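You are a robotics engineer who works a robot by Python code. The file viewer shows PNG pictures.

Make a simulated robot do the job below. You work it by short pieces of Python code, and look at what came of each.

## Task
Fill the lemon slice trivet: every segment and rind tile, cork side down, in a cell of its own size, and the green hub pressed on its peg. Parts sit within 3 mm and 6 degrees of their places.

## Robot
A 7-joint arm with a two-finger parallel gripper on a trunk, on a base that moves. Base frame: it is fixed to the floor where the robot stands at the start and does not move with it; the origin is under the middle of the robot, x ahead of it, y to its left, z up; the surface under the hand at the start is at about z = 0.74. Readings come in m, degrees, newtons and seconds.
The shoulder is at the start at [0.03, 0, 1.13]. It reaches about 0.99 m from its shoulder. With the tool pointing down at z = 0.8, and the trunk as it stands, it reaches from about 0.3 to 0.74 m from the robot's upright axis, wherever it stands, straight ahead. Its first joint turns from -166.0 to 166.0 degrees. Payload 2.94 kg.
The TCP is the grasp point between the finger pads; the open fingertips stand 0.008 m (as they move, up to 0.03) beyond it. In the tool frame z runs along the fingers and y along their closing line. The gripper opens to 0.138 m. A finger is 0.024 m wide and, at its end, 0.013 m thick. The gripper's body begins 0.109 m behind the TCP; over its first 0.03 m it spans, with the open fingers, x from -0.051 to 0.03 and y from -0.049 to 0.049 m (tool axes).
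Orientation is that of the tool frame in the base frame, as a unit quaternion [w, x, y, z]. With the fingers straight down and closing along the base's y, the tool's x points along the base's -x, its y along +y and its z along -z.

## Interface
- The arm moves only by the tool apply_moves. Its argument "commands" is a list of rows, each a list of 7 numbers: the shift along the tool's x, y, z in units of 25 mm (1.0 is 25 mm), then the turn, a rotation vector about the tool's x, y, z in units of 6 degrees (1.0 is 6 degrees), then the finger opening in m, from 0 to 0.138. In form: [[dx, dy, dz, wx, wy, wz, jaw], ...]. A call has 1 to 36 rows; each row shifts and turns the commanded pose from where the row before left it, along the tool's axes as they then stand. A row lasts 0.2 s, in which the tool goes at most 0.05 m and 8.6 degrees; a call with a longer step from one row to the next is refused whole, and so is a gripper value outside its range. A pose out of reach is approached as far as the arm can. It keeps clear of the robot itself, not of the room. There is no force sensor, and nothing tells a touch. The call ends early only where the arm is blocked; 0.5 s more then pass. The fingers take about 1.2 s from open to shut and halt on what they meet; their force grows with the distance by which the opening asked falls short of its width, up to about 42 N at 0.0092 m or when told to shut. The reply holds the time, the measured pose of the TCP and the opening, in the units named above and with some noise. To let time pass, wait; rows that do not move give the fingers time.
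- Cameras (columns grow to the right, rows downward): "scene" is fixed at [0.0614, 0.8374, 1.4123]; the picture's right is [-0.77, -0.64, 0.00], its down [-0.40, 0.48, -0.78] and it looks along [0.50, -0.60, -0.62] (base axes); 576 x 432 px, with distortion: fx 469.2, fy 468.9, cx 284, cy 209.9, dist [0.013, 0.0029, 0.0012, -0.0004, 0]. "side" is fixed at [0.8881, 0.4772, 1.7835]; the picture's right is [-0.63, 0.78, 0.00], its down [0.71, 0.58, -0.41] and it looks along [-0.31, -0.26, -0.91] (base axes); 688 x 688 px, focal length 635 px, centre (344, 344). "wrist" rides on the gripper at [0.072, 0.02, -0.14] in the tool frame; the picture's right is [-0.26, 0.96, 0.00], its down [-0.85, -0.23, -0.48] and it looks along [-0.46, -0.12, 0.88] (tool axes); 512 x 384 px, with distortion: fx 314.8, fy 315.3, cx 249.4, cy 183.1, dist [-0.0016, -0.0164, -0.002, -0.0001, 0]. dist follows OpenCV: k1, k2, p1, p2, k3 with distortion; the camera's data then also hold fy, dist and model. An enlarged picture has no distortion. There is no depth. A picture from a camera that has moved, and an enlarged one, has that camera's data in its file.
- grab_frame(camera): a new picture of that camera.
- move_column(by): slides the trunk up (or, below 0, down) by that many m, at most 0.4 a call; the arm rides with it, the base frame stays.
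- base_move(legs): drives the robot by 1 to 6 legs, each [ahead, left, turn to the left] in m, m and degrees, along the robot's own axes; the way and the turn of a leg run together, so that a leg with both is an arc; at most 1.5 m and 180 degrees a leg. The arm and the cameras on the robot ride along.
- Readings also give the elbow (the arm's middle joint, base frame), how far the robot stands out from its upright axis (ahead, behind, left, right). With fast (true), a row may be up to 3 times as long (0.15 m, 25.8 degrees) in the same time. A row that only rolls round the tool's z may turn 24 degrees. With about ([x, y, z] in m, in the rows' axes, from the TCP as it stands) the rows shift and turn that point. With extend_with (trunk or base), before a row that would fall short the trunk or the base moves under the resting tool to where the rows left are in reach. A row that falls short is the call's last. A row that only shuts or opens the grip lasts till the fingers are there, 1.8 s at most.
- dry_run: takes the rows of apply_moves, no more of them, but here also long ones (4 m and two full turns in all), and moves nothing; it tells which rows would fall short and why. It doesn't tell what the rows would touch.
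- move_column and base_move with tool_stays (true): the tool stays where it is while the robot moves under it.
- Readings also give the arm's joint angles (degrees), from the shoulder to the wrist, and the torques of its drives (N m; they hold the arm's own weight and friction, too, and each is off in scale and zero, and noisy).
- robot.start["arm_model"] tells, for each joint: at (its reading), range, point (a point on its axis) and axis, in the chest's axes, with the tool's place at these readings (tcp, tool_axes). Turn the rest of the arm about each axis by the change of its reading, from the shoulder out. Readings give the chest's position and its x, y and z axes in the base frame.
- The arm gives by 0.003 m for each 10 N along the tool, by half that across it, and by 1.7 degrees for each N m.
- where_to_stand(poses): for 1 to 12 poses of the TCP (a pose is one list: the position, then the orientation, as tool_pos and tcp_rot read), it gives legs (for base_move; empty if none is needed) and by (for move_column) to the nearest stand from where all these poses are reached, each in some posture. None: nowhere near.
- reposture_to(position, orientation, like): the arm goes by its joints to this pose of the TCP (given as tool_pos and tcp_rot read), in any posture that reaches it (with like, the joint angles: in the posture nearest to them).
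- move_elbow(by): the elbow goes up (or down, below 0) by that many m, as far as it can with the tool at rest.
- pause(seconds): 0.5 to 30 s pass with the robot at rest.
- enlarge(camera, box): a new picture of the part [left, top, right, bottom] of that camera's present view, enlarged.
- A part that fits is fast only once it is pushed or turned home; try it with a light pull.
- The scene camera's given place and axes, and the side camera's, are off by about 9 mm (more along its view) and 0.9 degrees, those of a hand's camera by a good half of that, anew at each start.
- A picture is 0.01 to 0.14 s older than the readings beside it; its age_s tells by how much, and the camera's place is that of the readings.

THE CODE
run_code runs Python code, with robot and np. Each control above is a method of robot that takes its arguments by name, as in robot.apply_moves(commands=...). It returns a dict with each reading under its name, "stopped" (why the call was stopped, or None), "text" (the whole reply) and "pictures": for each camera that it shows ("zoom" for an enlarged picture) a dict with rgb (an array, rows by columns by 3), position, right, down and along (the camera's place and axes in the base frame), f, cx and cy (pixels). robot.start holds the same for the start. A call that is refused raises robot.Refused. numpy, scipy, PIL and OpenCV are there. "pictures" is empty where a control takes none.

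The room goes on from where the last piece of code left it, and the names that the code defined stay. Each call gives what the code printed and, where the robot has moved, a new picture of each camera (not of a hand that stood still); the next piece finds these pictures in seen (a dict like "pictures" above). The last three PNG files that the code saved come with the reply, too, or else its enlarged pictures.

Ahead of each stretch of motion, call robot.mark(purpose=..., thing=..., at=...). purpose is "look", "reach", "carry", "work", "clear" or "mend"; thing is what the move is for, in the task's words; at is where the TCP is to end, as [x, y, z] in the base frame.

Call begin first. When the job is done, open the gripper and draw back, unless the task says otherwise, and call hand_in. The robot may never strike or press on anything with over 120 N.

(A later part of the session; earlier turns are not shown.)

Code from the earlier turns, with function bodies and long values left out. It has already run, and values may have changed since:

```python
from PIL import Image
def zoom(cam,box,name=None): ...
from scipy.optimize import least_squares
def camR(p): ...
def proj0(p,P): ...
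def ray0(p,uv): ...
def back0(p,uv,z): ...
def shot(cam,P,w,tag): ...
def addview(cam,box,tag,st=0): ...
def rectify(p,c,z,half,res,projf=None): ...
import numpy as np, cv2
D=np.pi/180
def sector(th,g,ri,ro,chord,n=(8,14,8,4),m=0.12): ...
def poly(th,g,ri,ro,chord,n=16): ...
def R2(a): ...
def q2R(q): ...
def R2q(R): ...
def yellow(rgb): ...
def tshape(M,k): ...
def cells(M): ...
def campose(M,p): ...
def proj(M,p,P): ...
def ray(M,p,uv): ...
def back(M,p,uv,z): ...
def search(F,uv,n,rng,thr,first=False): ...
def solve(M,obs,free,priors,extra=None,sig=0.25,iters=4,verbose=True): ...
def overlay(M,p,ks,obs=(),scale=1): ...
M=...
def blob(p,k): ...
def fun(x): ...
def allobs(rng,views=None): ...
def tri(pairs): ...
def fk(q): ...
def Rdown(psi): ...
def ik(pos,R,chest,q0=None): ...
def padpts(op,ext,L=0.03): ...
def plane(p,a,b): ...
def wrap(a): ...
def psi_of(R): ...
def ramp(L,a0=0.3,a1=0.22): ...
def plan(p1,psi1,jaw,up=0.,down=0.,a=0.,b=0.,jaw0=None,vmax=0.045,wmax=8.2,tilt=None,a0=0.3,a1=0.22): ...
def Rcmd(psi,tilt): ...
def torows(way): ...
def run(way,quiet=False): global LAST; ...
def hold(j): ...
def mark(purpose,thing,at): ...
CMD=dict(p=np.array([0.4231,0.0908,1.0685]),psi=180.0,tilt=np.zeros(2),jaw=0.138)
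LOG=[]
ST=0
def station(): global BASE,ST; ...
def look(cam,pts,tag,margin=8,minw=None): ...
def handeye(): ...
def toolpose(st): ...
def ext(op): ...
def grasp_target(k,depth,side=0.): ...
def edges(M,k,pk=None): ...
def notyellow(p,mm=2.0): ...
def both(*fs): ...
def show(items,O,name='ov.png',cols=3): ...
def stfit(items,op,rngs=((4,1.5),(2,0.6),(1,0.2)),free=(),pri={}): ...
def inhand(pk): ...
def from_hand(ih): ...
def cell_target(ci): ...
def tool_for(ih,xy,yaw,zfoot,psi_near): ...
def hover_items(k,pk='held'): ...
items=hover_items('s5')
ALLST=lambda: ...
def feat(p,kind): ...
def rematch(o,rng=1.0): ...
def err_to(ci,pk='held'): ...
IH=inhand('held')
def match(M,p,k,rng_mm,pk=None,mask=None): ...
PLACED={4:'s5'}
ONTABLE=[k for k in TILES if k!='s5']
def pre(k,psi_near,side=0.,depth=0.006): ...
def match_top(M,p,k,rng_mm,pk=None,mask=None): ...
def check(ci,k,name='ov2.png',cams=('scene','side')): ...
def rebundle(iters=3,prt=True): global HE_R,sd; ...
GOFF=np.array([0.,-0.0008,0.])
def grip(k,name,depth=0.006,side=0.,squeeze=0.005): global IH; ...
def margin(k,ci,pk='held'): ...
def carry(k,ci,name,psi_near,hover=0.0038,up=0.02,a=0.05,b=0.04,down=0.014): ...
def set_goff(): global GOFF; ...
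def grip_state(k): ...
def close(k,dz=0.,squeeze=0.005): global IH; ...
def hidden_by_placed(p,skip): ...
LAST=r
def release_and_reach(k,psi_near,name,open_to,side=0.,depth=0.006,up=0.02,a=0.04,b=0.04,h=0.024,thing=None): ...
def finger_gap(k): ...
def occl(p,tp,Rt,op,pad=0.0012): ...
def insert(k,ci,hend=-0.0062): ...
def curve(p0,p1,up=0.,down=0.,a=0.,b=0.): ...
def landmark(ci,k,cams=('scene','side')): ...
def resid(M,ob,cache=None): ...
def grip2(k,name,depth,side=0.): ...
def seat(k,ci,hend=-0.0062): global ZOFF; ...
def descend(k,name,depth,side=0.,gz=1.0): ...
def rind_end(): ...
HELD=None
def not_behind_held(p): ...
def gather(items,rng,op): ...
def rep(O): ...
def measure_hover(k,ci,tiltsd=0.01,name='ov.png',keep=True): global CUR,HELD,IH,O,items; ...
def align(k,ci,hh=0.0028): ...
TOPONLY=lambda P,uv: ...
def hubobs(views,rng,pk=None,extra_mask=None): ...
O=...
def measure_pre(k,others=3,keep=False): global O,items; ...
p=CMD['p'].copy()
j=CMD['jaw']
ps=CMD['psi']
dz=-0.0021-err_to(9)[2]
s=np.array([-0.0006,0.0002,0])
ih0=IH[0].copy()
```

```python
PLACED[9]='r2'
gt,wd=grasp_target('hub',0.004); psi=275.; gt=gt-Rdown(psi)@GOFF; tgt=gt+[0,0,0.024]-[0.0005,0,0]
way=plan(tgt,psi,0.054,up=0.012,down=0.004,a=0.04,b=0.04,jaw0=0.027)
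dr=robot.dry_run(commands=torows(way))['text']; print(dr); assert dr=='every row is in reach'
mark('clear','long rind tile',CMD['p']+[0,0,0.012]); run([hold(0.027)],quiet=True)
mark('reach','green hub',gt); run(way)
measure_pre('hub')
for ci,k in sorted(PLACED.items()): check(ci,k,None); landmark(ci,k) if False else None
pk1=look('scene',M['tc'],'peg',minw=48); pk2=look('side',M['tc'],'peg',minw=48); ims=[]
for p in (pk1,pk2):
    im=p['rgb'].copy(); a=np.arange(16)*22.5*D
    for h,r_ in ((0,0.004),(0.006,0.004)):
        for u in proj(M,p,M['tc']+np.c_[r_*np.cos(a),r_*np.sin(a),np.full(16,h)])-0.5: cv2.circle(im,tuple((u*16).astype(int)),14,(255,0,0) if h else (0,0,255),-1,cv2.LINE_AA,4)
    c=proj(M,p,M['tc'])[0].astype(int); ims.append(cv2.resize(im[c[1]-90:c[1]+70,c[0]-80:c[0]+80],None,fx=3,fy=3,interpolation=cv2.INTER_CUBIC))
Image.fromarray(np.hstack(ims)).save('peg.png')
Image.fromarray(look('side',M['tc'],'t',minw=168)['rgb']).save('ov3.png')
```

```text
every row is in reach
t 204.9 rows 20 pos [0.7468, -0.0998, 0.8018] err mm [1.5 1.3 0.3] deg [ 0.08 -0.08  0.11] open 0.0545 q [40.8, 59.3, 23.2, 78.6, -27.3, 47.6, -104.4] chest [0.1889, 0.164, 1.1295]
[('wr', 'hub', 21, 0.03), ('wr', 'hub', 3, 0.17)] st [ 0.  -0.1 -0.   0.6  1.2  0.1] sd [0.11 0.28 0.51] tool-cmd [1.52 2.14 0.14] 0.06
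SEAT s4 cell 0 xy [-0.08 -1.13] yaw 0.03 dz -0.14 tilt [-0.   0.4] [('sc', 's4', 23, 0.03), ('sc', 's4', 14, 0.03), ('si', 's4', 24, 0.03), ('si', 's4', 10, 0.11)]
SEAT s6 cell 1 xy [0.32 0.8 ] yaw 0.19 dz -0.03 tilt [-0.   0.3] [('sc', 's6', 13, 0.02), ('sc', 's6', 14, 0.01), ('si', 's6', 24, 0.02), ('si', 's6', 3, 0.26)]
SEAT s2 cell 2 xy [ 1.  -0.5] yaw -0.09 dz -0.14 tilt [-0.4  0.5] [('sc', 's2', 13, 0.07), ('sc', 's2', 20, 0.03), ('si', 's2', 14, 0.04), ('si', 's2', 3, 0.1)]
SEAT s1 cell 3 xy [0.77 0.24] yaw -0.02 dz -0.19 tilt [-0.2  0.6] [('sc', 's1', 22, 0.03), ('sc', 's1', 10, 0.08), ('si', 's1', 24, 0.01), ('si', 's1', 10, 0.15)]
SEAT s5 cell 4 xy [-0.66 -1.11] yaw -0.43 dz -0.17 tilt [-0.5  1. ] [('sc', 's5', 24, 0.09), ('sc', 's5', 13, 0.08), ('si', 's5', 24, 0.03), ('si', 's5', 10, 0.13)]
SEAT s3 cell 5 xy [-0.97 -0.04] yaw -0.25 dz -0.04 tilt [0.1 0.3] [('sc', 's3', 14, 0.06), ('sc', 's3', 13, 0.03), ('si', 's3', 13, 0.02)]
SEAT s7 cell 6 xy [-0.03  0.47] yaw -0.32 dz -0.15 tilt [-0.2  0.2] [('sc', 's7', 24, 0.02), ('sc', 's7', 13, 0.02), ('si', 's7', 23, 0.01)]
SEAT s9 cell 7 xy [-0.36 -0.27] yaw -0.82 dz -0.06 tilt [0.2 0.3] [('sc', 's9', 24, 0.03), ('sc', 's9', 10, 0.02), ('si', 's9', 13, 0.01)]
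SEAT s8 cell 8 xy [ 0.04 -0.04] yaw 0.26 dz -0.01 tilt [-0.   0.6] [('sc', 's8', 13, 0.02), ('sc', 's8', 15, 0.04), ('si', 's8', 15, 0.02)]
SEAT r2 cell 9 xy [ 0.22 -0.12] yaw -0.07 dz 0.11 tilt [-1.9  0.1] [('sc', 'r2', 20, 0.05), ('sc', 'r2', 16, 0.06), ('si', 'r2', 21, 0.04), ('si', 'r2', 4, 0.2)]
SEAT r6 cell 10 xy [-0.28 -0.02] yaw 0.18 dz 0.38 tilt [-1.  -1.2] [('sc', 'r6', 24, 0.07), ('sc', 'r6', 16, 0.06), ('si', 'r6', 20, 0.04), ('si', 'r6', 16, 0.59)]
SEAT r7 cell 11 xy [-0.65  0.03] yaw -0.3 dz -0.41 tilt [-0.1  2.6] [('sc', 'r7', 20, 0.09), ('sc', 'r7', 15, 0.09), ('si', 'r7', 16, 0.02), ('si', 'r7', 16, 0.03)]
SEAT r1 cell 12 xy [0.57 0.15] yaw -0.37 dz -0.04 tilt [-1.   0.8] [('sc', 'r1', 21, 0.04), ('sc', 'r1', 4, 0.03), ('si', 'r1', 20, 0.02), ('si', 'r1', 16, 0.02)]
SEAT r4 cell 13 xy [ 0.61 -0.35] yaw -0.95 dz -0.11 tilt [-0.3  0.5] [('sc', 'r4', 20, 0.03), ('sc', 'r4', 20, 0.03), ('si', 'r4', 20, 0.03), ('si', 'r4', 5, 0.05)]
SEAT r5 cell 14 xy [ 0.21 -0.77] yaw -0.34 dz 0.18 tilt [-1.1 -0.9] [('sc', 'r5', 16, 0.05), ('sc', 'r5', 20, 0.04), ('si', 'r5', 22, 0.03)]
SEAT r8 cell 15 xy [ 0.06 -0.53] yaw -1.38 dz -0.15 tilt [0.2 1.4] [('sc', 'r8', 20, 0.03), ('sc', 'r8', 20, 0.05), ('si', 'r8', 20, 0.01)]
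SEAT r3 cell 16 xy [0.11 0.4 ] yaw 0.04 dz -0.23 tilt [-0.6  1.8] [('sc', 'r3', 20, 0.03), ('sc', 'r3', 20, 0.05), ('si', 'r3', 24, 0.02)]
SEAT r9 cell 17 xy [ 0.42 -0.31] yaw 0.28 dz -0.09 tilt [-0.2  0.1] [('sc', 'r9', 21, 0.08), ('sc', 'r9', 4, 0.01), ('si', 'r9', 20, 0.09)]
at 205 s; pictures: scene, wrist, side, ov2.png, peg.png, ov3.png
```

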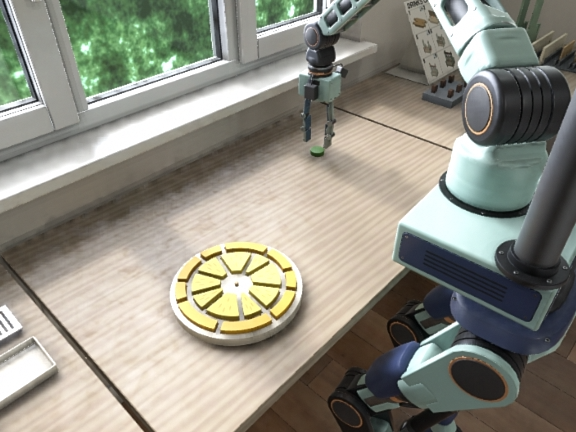

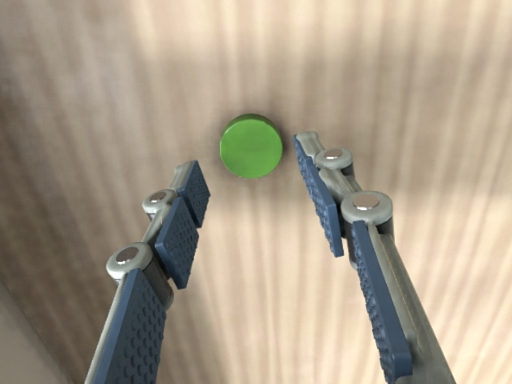

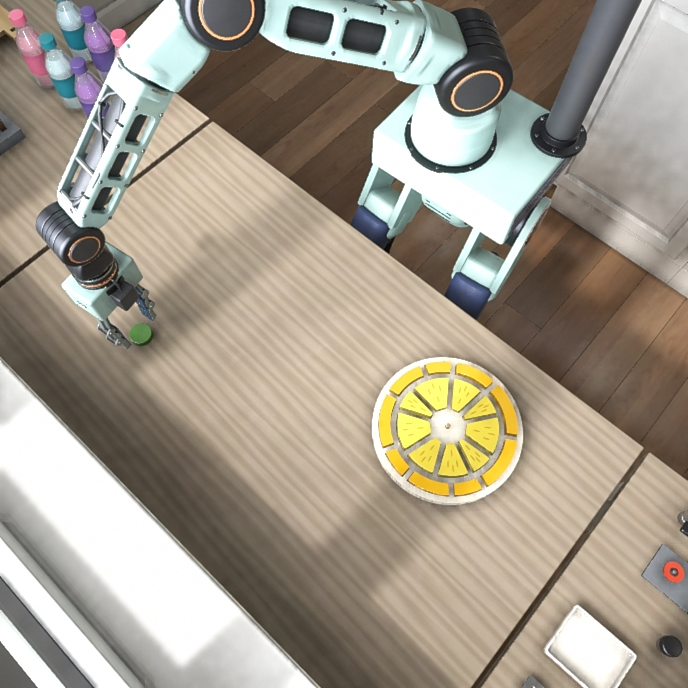

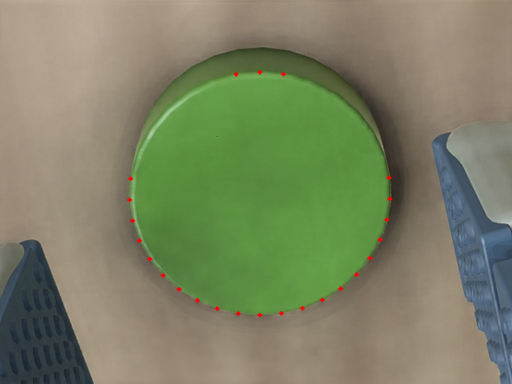

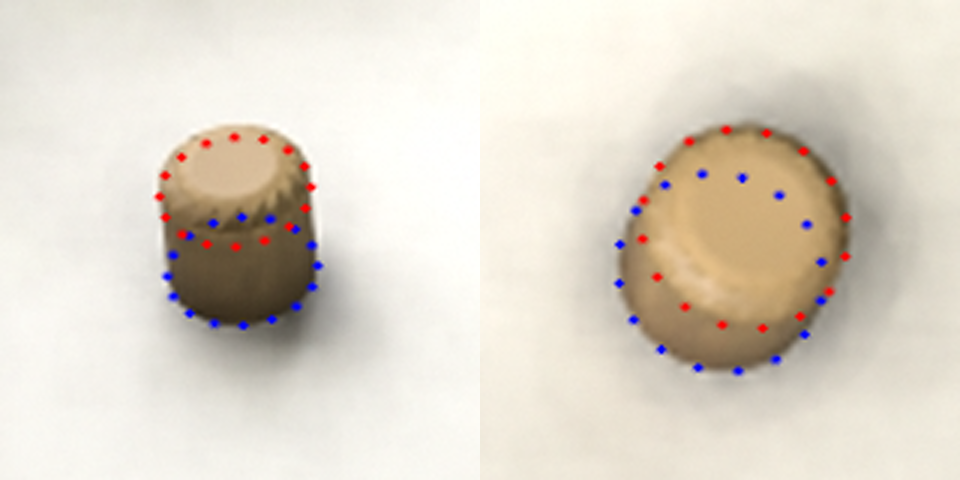

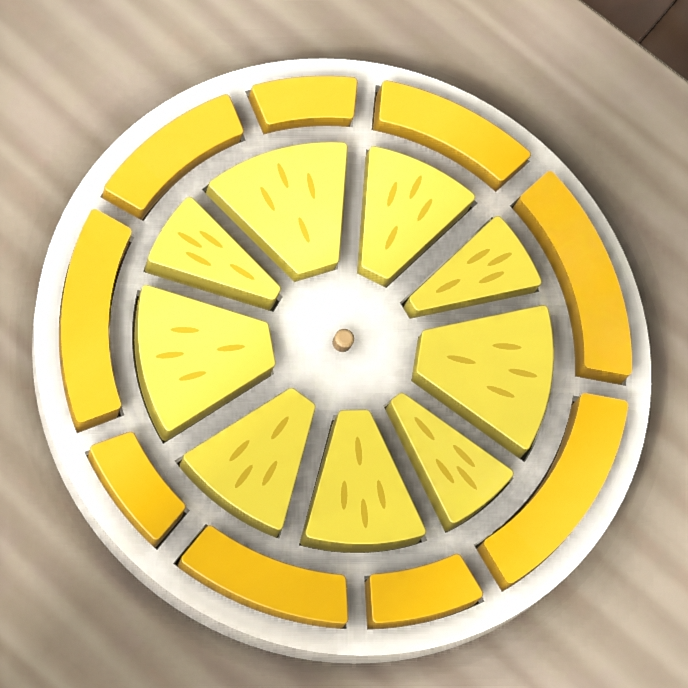

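```python
def measure_hub(name='ov.png',held=True):
    global IH,O,items,HELD
    HELD='hub'; g=station(); op=LAST['opening']; sk='st%d'%ST
    if held: M['held']=from_hand(IH); M['held'][4:]=0
    Ph=edges(M,'hub','held')[0]
    hv=[(look('wrist',Ph,'hub',margin=14),'hub','held'),(look('scene',Ph,'hub',minw=56),'hub','held'),(look('side',Ph,'hub',minw=64),'hub','held')]
    pw=look('wrist',M['tc'],'triv',minw=400); pw2=look('wrist',M['tc'],'triv',minw=512)
    base=[(pw,'triv',None),(pw2,'triv',None)]; lms=[(pw,q,'p_'+q) for q in PLACED.values()]
    for rng,sig in ((3,1.2),(1.6,0.7),(1.5,0.4),(1,0.2)):
        Ob=gather(base+lms,rng,op); solve(M,Ob,[sk],{sk:(np.zeros(6),[0.0015]*3+[0.001]*3)},sig=sig,iters=3,verbose=False)
    if held: M['held']=from_hand(IH); M['held'][4:]=0
    h0=M['held'].copy(); tp,Rt=toolpose(ST)
    for rng,sig in ((3,1.0),(1.5,0.4),(1,0.2)):
        Oh=hubobs(hv,rng,'held',lambda p:occl(p,tp,Rt,op))
        sd=solve(M,Oh+Ob,['held',sk],{'held':(h0,[0.002,0.002,1e-6,0.001 if held else 0.004,0.01,0.01]),sk:(np.zeros(6),[0.0015]*3+[0.001]*3)},sig=sig,iters=3,verbose=False)
    if held: IH=inhand('held')
    tp,Rt=toolpose(ST); HELD=None; x=M['held']; O=Oh+Ob
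    print(rep(O)); print('sd',(sd['held']*[1e3,1e3,1/D,1e3,1/D,1/D]).round(2),'inhand',(inhand('held')[0]*1e3).round(2).tolist(),'tool-cmd',((tp-CMD['p'])*1e3).round(2))
    print('HUB off peg',((x[:2]-M['tc'][:2])*1e3).round(2),'top above plate',round((x[3]+M['hubr'][1]-M['tc'][2])*1e3,2),'tilt',(x[4:]/D).round(2),'tip above plate',round((tp[2]-ext(op)-GOFF[2]-M['tc'][2])*1e3,2))
    show(hv+base[:1],O,name,cols=2)
    return x[:2]-M['tc'][:2], x[3]+M['hubr'][1]-M['tc'][2]
for ci,k in sorted(PLACED.items()):
    import io,contextlib
    with contextlib.redirect_stdout(io.StringIO()): landmark(ci,k)
grip2('hub','green hub',0.0042)
HH=0.0124
tgt=np.r_[M['tc'][:2],M['tc'][2]+0.0115+HH-M['hubr'][1]]-Rdown(305)@IH[0]
way=plan(tgt-[0.001,0.0003,0.0003],305,CMD['jaw'],up=0.02,down=0.012,a=0.06,b=0.04,a1=0.16); way.append(way[-1])
dr=robot.dry_run(commands=torows(way))['text']; print(dr); assert dr=='every row is in reach'
mark('carry','green hub',tgt-[0,0,0.0095]); run(way)
e,top=measure_hub()
```

```text
t 205.9 rows 4 pos [0.7455, -0.1013, 0.7771] err mm [1.  1.3 0.1] deg [ 0.01 -0.16  0.11] open 0.0545 q [40.4, 61.8, 22.3, 78.0, -27.9, 45.6, -104.2] chest [0.1889, 0.1641, 1.1295]
[('wr', 'hub', 21, 0.05), ('wr', 'hub', 7, 0.1)] st [-0.2 -0.  -0.   0.4  0.1 -0.1] sd [0.09 0.23 0.4 ] tool-cmd [0.97 2.46 0.44] 0.08
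grip depth mm 4.03 tile in hand xy [ 1.   -0.18]
t 206.7 rows 1 pos [0.7455, -0.1014, 0.7772] err mm [1.  1.2 0.2] deg [ 0.01 -0.16  0.11] open 0.0396 q [40.4, 61.7, 22.3, 78.1, -27.9, 45.6, -104.2] chest [0.1889, 0.164, 1.1295]
every row is in reach
t 210.8 rows 20 pos [0.5433, 0.429, 0.8088] err mm [-0.4  0.3  0.4] deg [0.05 0.1  0.08] open 0.0396 q [-18.4, 41.7, 24.6, 118.2, -36.3, 27.8, -54.8] chest [0.189, 0.1641, 1.1295]
[('wr', 'hub', 13, 0.04), ('wr', 'hub', 6, 0.01), ('sc', 'hub', 8, 0.14), ('sc', 'hub', 11, 0.06), ('wr', 'triv', 11, 0.06), ('wr', 'triv', 23, 0.17), ('placed', 212, 0.16)]
sd [0.1  0.08 0.   0.09 0.3  0.35] inhand [0.35, 0.68, 35.46] tool-cmd [-0.03  1.    0.89]
HUB off peg [-1.24  0.75] top above plate 24.22 tilt [0.36 0.55] tip above plate 20.44
at 211 s; pictures: scene, wrist, side, ov2.png, ov.png
```

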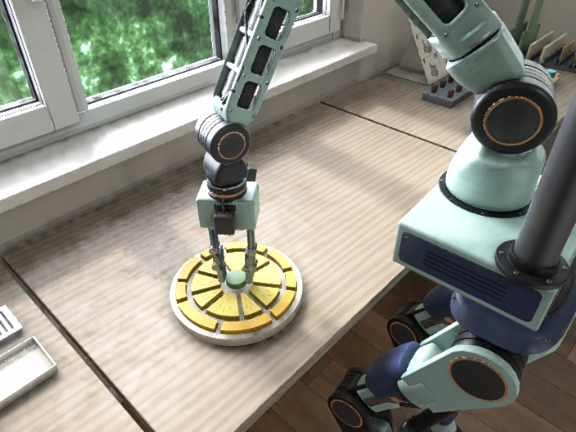

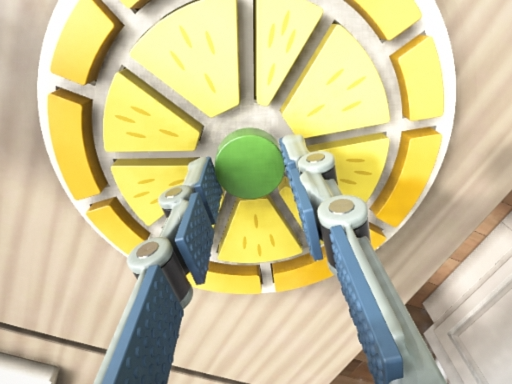

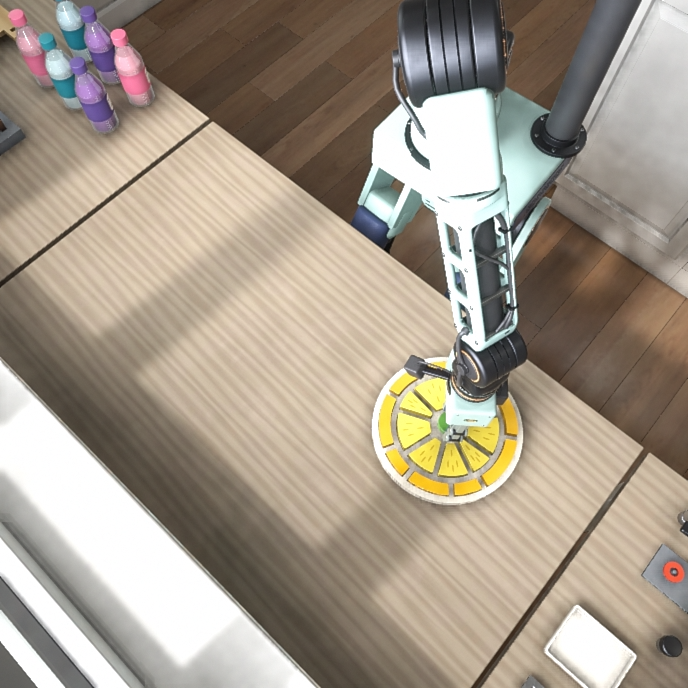

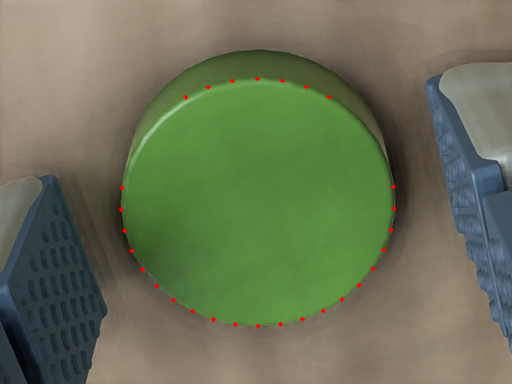

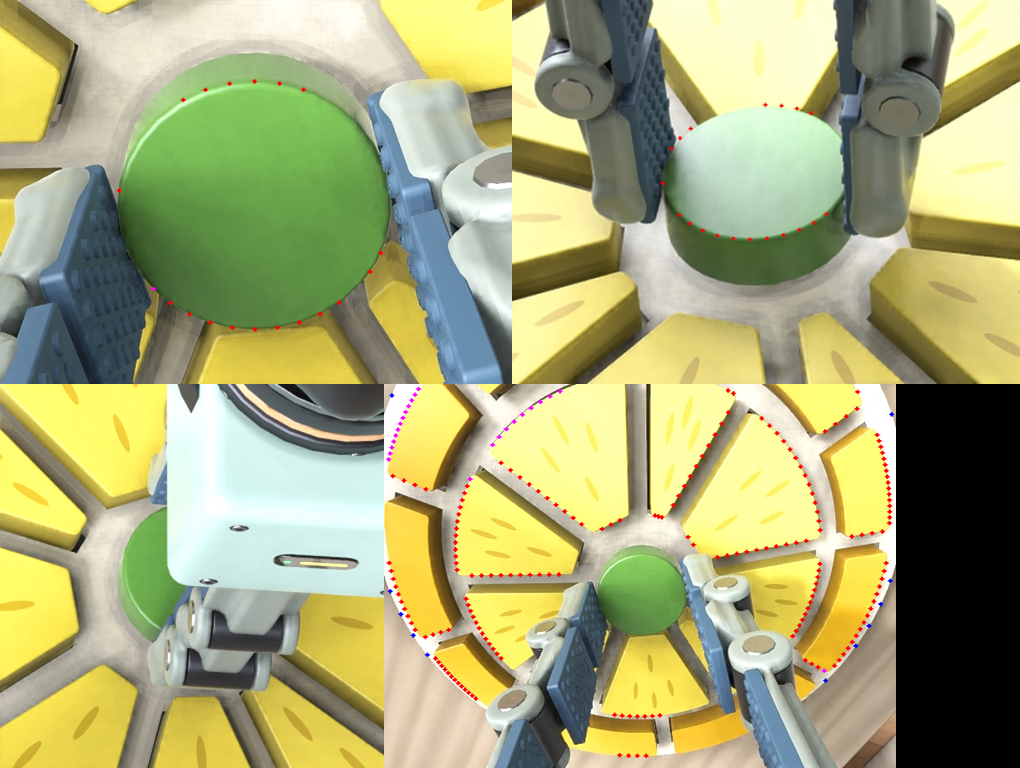

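```python
p=CMD['p'].copy(); j=CMD['jaw']; ps=CMD['psi']; d=np.r_[-e*0.6,-0.0022]
run([(p+d*[0.7,0.7,0.4],ps,CMD['tilt'],j),(p+d,ps,CMD['tilt'],j)])
e,top=measure_hub()
```

```text
t 211.5 rows 2 pos [0.5447, 0.4279, 0.808] err mm [ 0.2 -0.3  1.8] deg [0.05 0.1  0.08] open 0.0396 q [-18.5, 42.1, 24.4, 118.0, -36.5, 27.6, -54.8] chest [0.189, 0.1641, 1.1295]
[('wr', 'hub', 13, 0.05), ('wr', 'hub', 6, 0.02), ('sc', 'hub', 9, 0.12), ('sc', 'hub', 11, 0.05), ('wr', 'triv', 8, 0.15), ('wr', 'triv', 23, 0.17), ('placed', 200, 0.19)]
sd [0.09 0.09 0.   0.1  0.31 0.35] inhand [0.29, 0.73, 35.53] tool-cmd [1.23 0.84 0.51]
HUB off peg [0.69 0.16] top above plate 21.56 tilt [0.49 0.7 ] tip above plate 17.85
at 212 s; pictures: scene, wrist, side, ov.png
```

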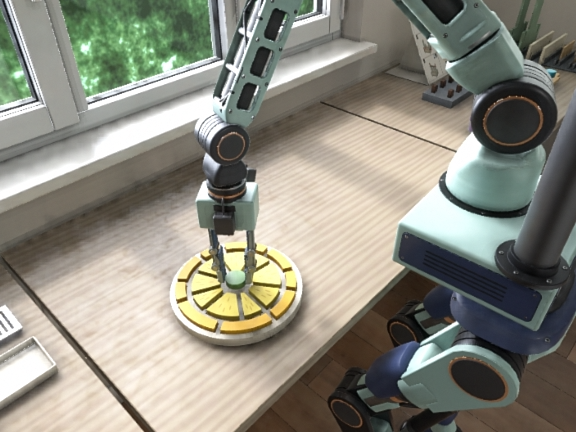

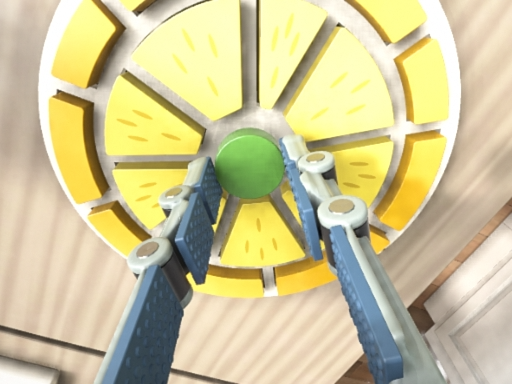

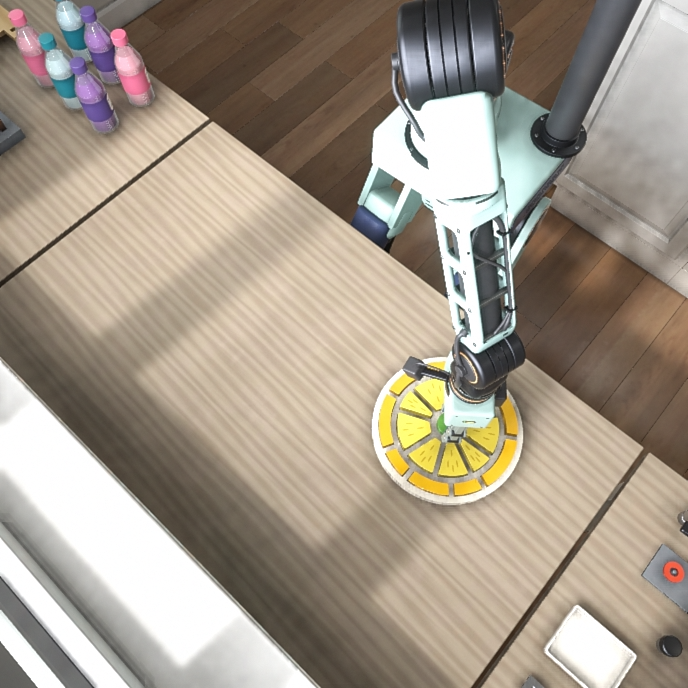

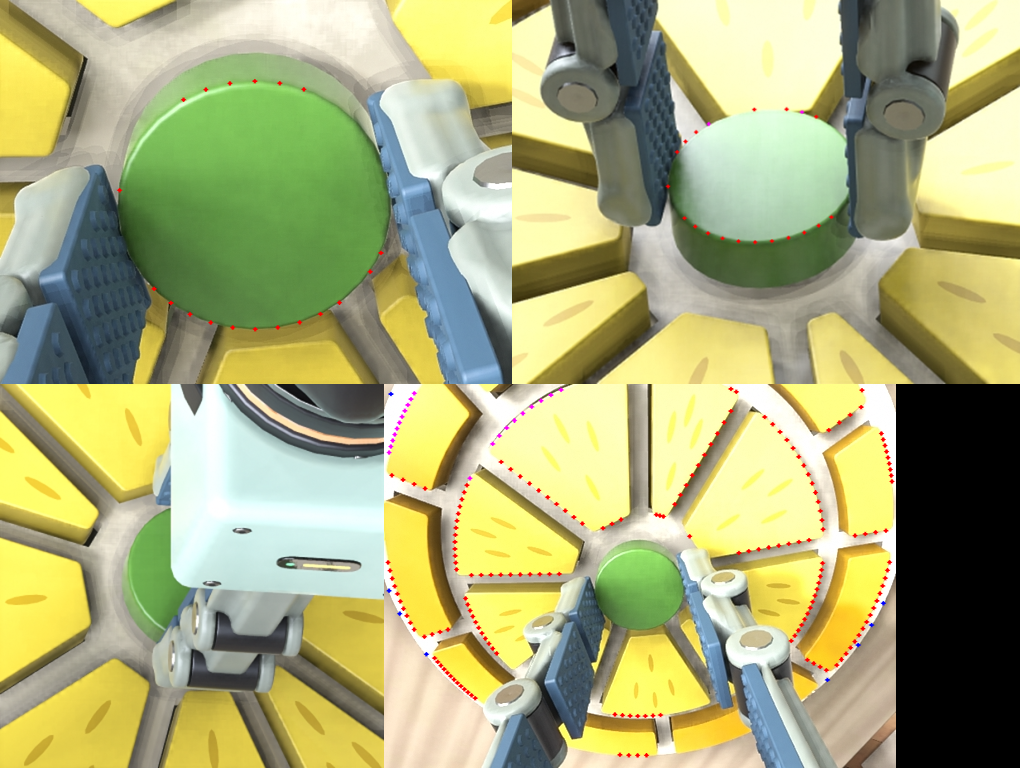

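```python
p=CMD['p'].copy(); s=np.r_[-e*0.7,0]; t0=toolpose(ST)[0]
run([(p+s+[0,0,z],ps,CMD['tilt'],j) for z in(-0.0008,-0.0025,-0.0043)])
e,top=measure_hub(); print('got',(toolpose(ST)[0]-t0)*1e3,LAST['joint torques'],LOG[-2][1]['joint torques'])
```

```text
t 212.6 rows 3 pos [0.5436, 0.4284, 0.8021] err mm [-0.4  0.3  0.2] deg [0.05 0.1  0.08] open 0.0396 q [-18.9, 42.6, 23.8, 118.1, -37.0, 26.8, -54.3] chest [0.189, 0.1641, 1.1295]
[('wr', 'hub', 13, 0.03), ('wr', 'hub', 6, 0.01), ('sc', 'hub', 12, 0.08), ('sc', 'hub', 11, 0.05), ('wr', 'triv', 5, 0.08), ('wr', 'triv', 21, 0.16), ('placed', 180, 0.16)]
sd [0.09 0.08 0.   0.09 0.3  0.33] inhand [0.31, 0.73, 35.48] tool-cmd [0.8  0.36 0.15]
HUB off peg [-0.2 -0.4] top above plate 16.95 tilt [0.51 0.68] tip above plate 13.19
got [-0.90833698 -0.59071144 -4.66197094] [-0.83, -15.61, 1.66, -2.55, 0.0, 0.2, 0.1] [-0.23, -15.14, 1.98, -3.71, 0.0, 0.13, 0.04]
at 213 s; pictures: scene, wrist, side, ov.png
```

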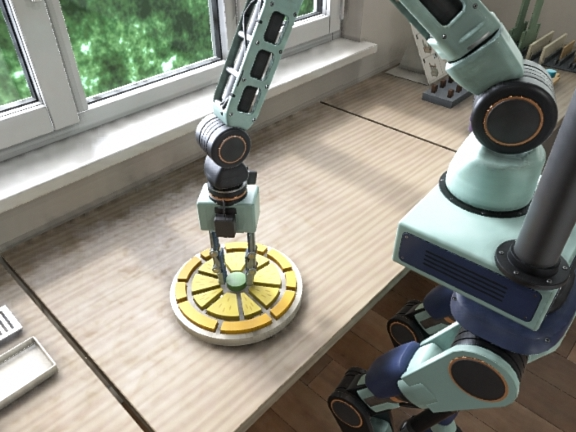

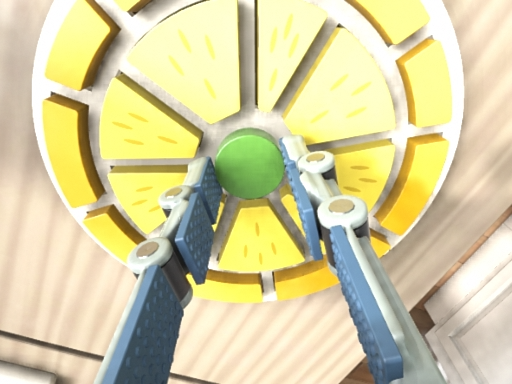

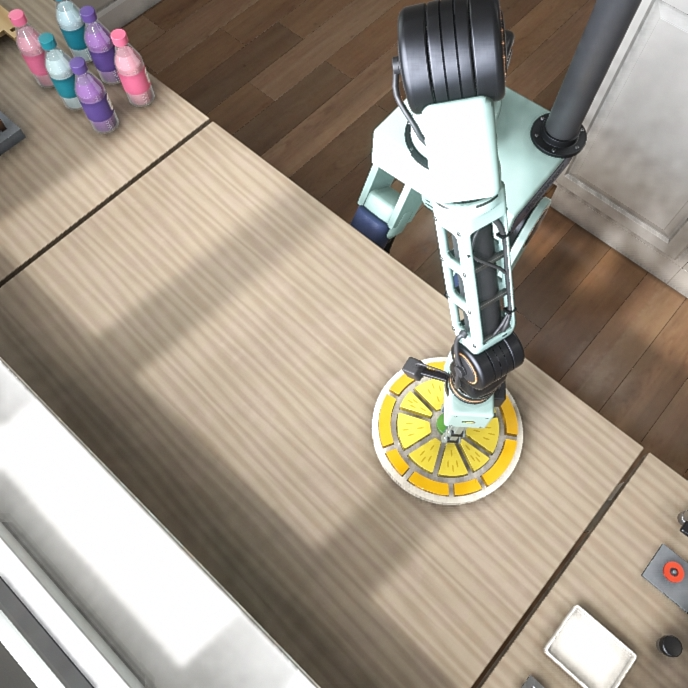

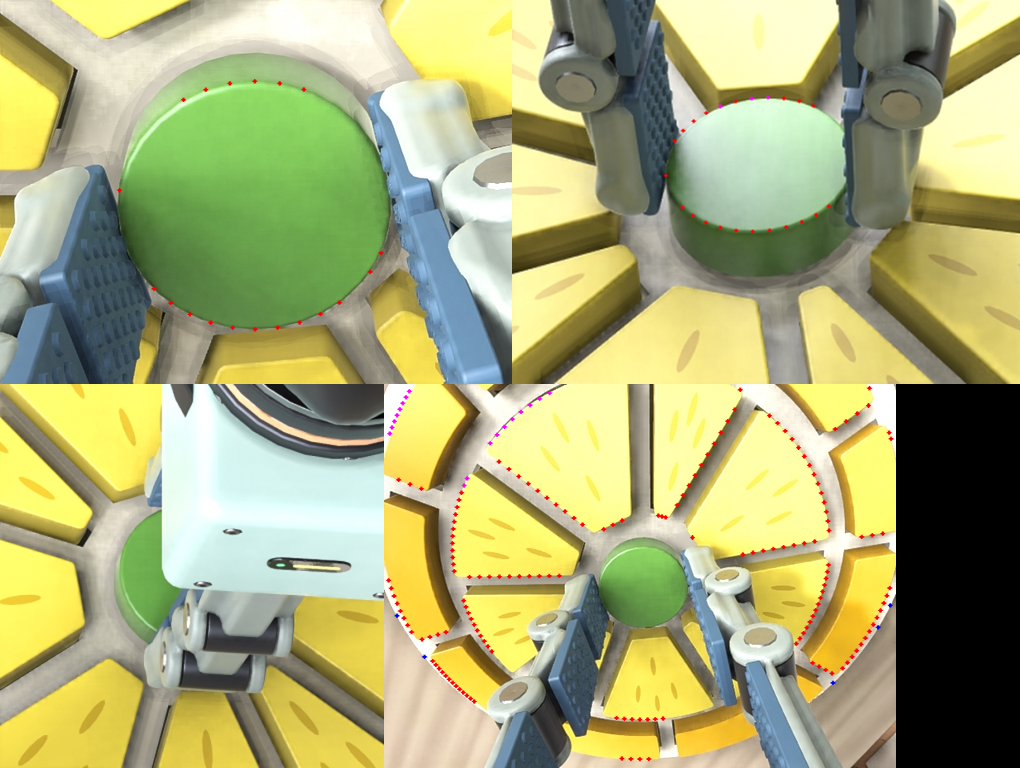

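```python
p=CMD['p'].copy(); t0=toolpose(ST)[0]; mark('work','green hub',p-[0,0,0.0027])
run([(p+[0.0001,0.0001,z],ps,CMD['tilt'],j) for z in(-0.0014,-0.0027)])
e,top=measure_hub(); print('got',(toolpose(ST)[0]-t0)*1e3,LAST['joint torques'])
```

```text
t 213.3 rows 2 pos [0.5431, 0.4268, 0.8012] err mm [-1.  -1.4  2. ] deg [0.21 0.15 0.13] open 0.0396 q [-19.0, 42.7, 23.5, 118.2, -37.2, 26.3, -54.2] chest [0.189, 0.1642, 1.1295]
[('wr', 'hub', 13, 0.03), ('wr', 'hub', 7, 0.04), ('sc', 'hub', 12, 0.08), ('sc', 'hub', 11, 0.08), ('wr', 'triv', 4, 0.07), ('wr', 'triv', 19, 0.11), ('placed', 177, 0.15)]
sd [0.09 0.08 0.   0.08 0.29 0.32] inhand [0.29, 0.72, 35.49] tool-cmd [ 0.67 -0.07  1.12]
HUB off peg [-0.15 -0.59] top above plate 15.21 tilt [0.54 0.74] tip above plate 11.47
got [-0.02257382 -0.33628413 -1.72738529] [0.8, -14.79, 1.07, -1.71, 0.01, 0.8, 0.06]
at 213 s; pictures: scene, wrist, side, ov.png
```

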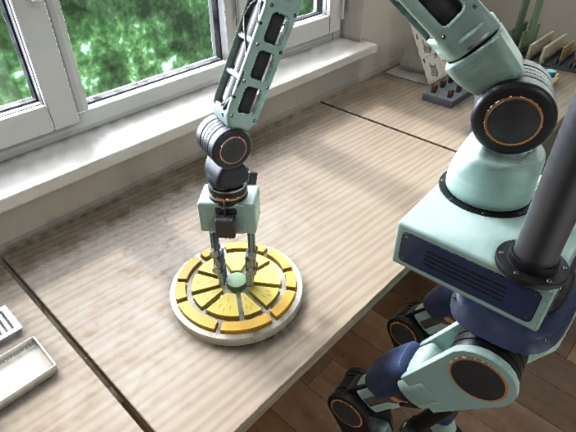

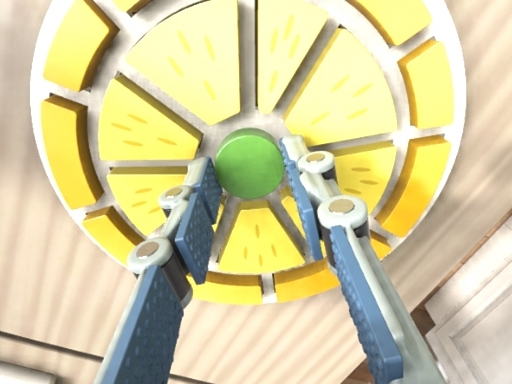

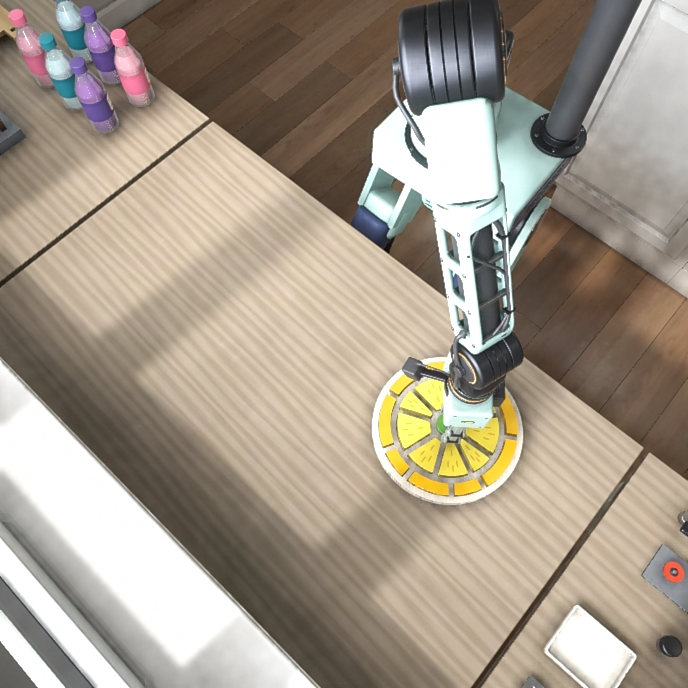

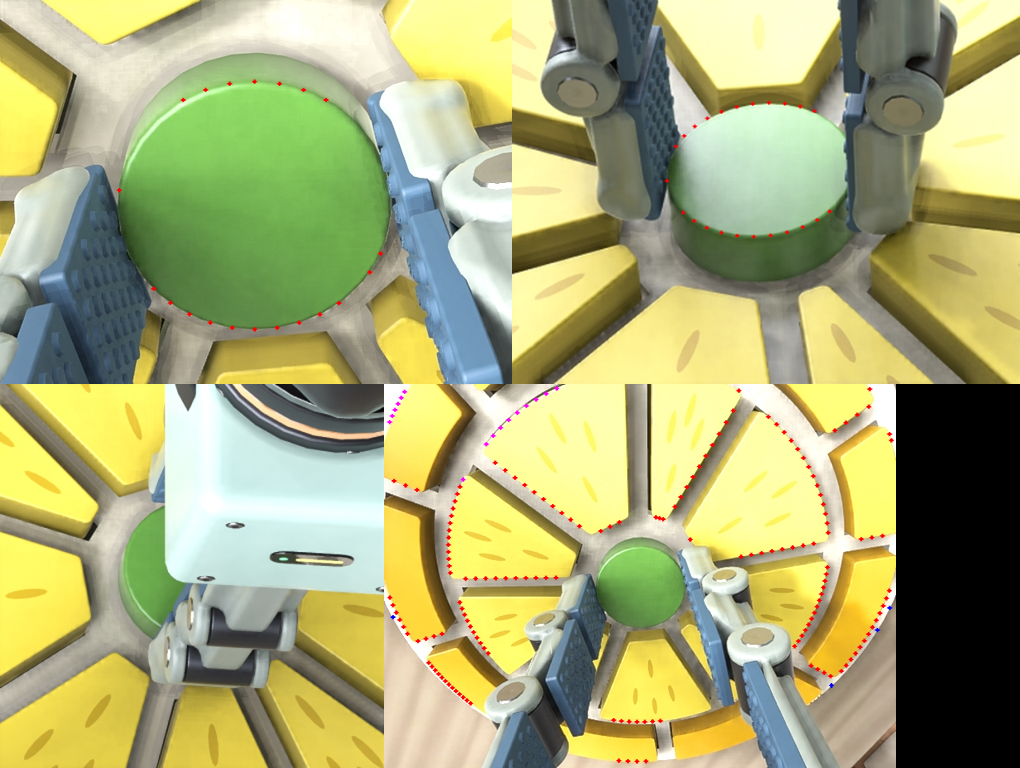

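```python
tp,Rt=toolpose(ST); off=np.array([0.0007,0.0004,0.0004])
def cmd_for_tip(h,op): return np.r_[M['tc'][:2],M['tc'][2]+h+ext(op)]-Rdown(ps)@GOFF-off
tl=CMD['tilt']; p=CMD['p'].copy(); up=cmd_for_tip(0.0205,0.010); pr=cmd_for_tip(0.0124-0.006,0.010)
mark('work','green hub',cmd_for_tip(0.0124,0.010)+off)
way=[hold(0.046),((p+up)/2,ps,tl,0.046),(up,ps,tl,0.046),(up,ps,tl,0.010)]
way+=[(up+(pr-up)*f,ps,tl,0.010) for f in(0.25,0.5,0.7,0.87,1.0,1.0)]
run(way); print(LAST['joint torques'])
M['held'][3]-=0.002
e,top=measure_hub(held=False)
```

```text
t 216.6 rows 10 pos [0.5456, 0.4265, 0.7994] err mm [ 1.  -1.3  3.7] deg [0.15 0.05 0.13] open 0.0099 q [-19.1, 42.9, 23.5, 117.9, -37.2, 26.5, -54.2] chest [0.1873, 0.163, 1.131]
[-0.1, -9.9, 1.03, -2.2, 0.01, -0.38, 0.03]
[('wr', 'hub', 6, 0.05), ('sc', 'hub', 8, 0.02), ('wr', 'triv', 6, 0.09), ('wr', 'triv', 21, 0.07), ('placed', 203, 0.15)]
sd [0.29 0.24 0.   0.18 0.56 0.56] inhand [-0.01, 1.24, 38.63] tool-cmd [1.19 1.06 5.36]
HUB off peg [0.32 0.1 ] top above plate 12.86 tilt [0.5  0.76] tip above plate 11.36
at 217 s; pictures: scene, wrist, side, ov.png
```

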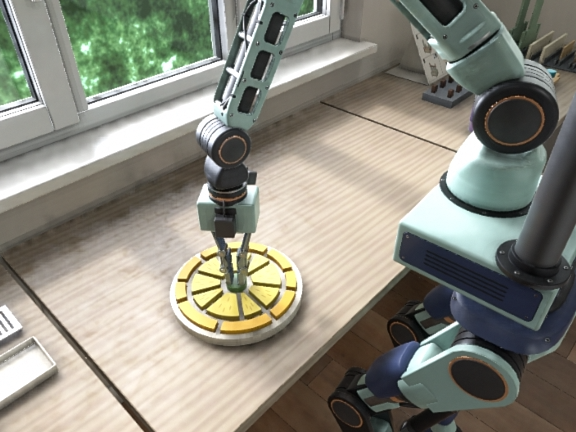

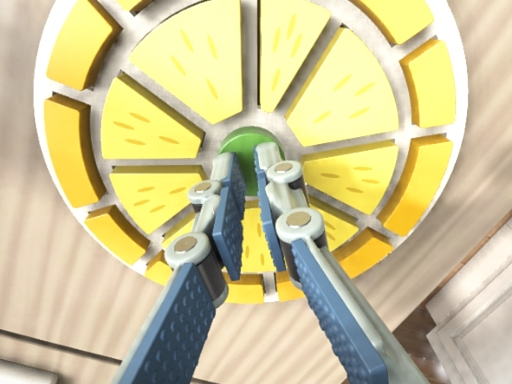

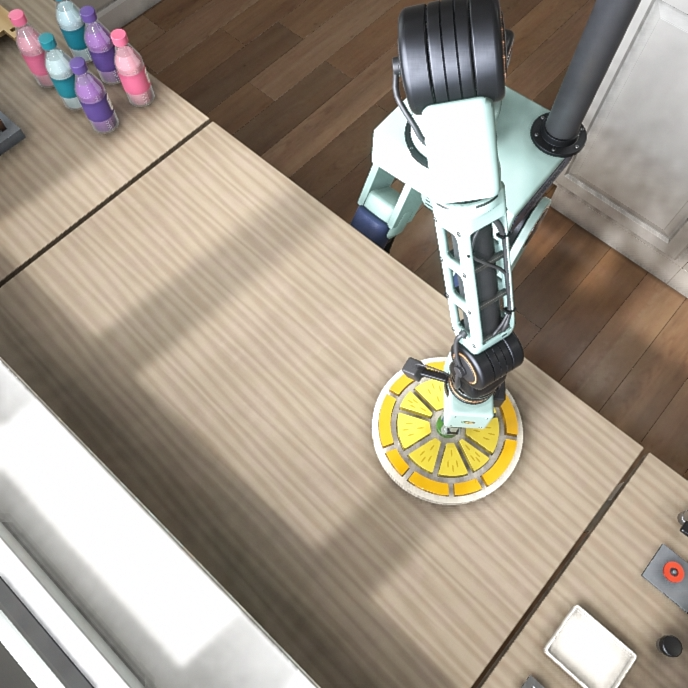

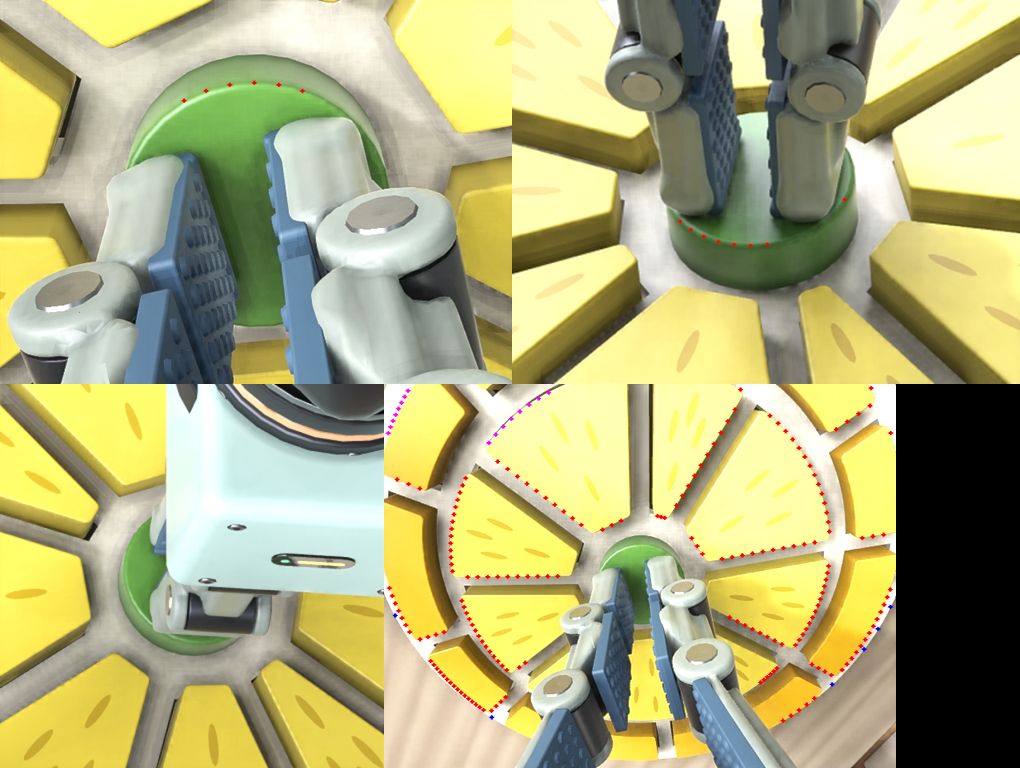

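```python
def hub_foot(views,x0,name='ov2.png'):
    a=np.arange(90)*4*D; n=np.c_[np.cos(a),np.sin(a)]; x=np.array(x0,float); tp,Rt=toolpose(ST); op=LAST['opening']
    for rng in (2.0,1.0):
        obs=[]
        for p in views:
            P=np.c_[x[:2]+n*x[3],np.full(90,x[2])]; C=campose(M,p)[1]; v=C-P; dist=np.linalg.norm(v,axis=1); face=(v[:,:2]*n).sum(1)/dist
            uv=proj(M,p,P); use=(face>0.55*face.max())&occl(p,tp,Rt,op)(P,uv)&hidden_by_placed(p,'x')(P,uv)
            t=proj(M,p,P+np.c_[-n[:,1],n[:,0],np.zeros(90)]*1e-4)-uv; t/=np.linalg.norm(t,axis=1)[:,None]; nn=np.c_[t[:,1],-t[:,0]]
            nn*=np.sign(((proj(M,p,P+np.c_[n,np.zeros(90)]*1e-4)-uv)*nn).sum(1))[:,None]
            idx=np.where(use)[0]
            if len(idx)<3: continue
            q,ok=search(-feat(p,'w'),uv[idx],nn[idx],rng*1e-3*p['f']/dist.mean(),2.0); obs.append((p,idx[ok],q[ok],nn[idx][ok],dist.mean()/p['f']*1e3))
        f=lambda y: np.r_[np.concatenate([((proj(M,p,np.c_[y[:2]+n[i]*y[3],np.full(len(i),y[2])])-q)*nn).sum(1)*sc for p,i,q,nn,sc in obs]),(y[3]-0.0198)*1e4*3]
        s=least_squares(f,x,loss='cauchy',f_scale=0.15,x_scale=1e-3); x=s.x
    print('foot: off peg',((x[:2]-M['tc'][:2])*1e3).round(2),'above plate',round((x[2]-M['tc'][2])*1e3,2),'r',round(x[3]*1e3,2),'res',np.median(abs(s.fun)).round(2),[(o[0]['cam'],len(o[1])) for o in obs])
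    ims=[]
    for p,i,q,nn,sc in obs:
        im=p['rgb'].copy()
        for u in proj(M,p,np.c_[M['tc'][:2]+n[i]*0.0198,np.full(len(i),M['tc'][2])])-0.5: cv2.circle(im,tuple((u*16).astype(int)),16,(255,0,0),-1,cv2.LINE_AA,4)
        ims.append(cv2.resize(im,None,fx=480/im.shape[0],fy=480/im.shape[0])[:480])
    Image.fromarray(np.hstack(ims)).save(name); return x
def hubviews_now():
    Ph=edges(M,'hub','held')[0]; return [look('wrist',Ph,'hub',margin=14),look('scene',Ph,'hub',minw=48),look('side',Ph,'hub',minw=48)]
xf=hub_foot(hubviews_now(),np.r_[M['tc'],0.0198])
```

```text
foot: off peg [ 0.1  -0.02] above plate -0.23 r 19.8 res 0.04 [('wrist', 23), ('scene', 28), ('side', 23)]
at 217 s; pictures: ov2.png
```

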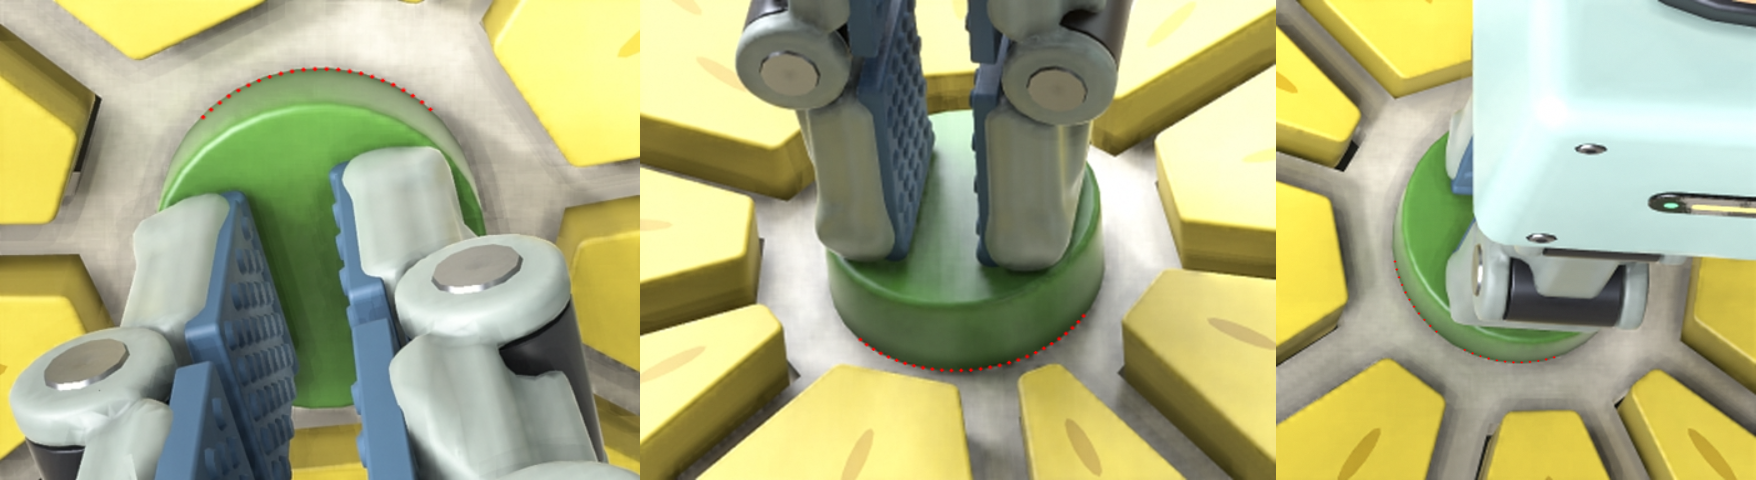

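```python
p=CMD['p'].copy(); up=cmd_for_tip(0.0165,0.010); gp=cmd_for_tip(0.0107,0.040)
mark('work','green hub',gp+off)
way=[(p+(up-p)*0.5,ps,tl,0.010),(up,ps,tl,0.010),(up,ps,tl,0.046),(up+(gp-up)*0.5,ps,tl,0.046),(up+(gp-up)*0.85,ps,tl,0.046),(gp,ps,tl,0.046)]
run(way); print(LAST['joint torques'])
e,top=measure_hub(held=False); xf=hub_foot(hubviews_now(),xf)
tp,Rt=toolpose(ST); print('tip at grip width',(tp[2]-ext(0.04)-GOFF[2]-M['tc'][2])*1e3)
```

```text
t 218.4 rows 6 pos [0.5447, 0.4281, 0.7999] err mm [0.1 0.3 0.8] deg [0.15 0.05 0.13] open 0.0457 q [-19.0, 42.8, 23.5, 118.1, -37.3, 26.3, -54.2] chest [0.1892, 0.163, 1.1306]
[-0.82, -14.42, 1.31, -2.11, -0.04, 0.12, 0.09]
[('wr', 'hub', 21, 0.03), ('wr', 'hub', 7, 0.03), ('sc', 'hub', 16, 0.07), ('sc', 'hub', 12, 0.06), ('wr', 'triv', 3, 0.09), ('wr', 'triv', 20, 0.13), ('placed', 178, 0.15)]
sd [0.08 0.07 0.   0.08 0.28 0.3 ] inhand [-0.46, 1.11, 37.55] tool-cmd [1.14 0.42 1.03]
HUB off peg [ 0.1  -0.06] top above plate 12.99 tilt [0.48 0.84] tip above plate 11.76
foot: off peg [ 0.08 -0.  ] above plate -0.2 r 19.8 res 0.04 [('wrist', 24), ('scene', 28), ('side', 11)]
tip at grip width 11.32614344854721
at 218 s; pictures: scene, wrist, side, ov.png, ov2.png
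```

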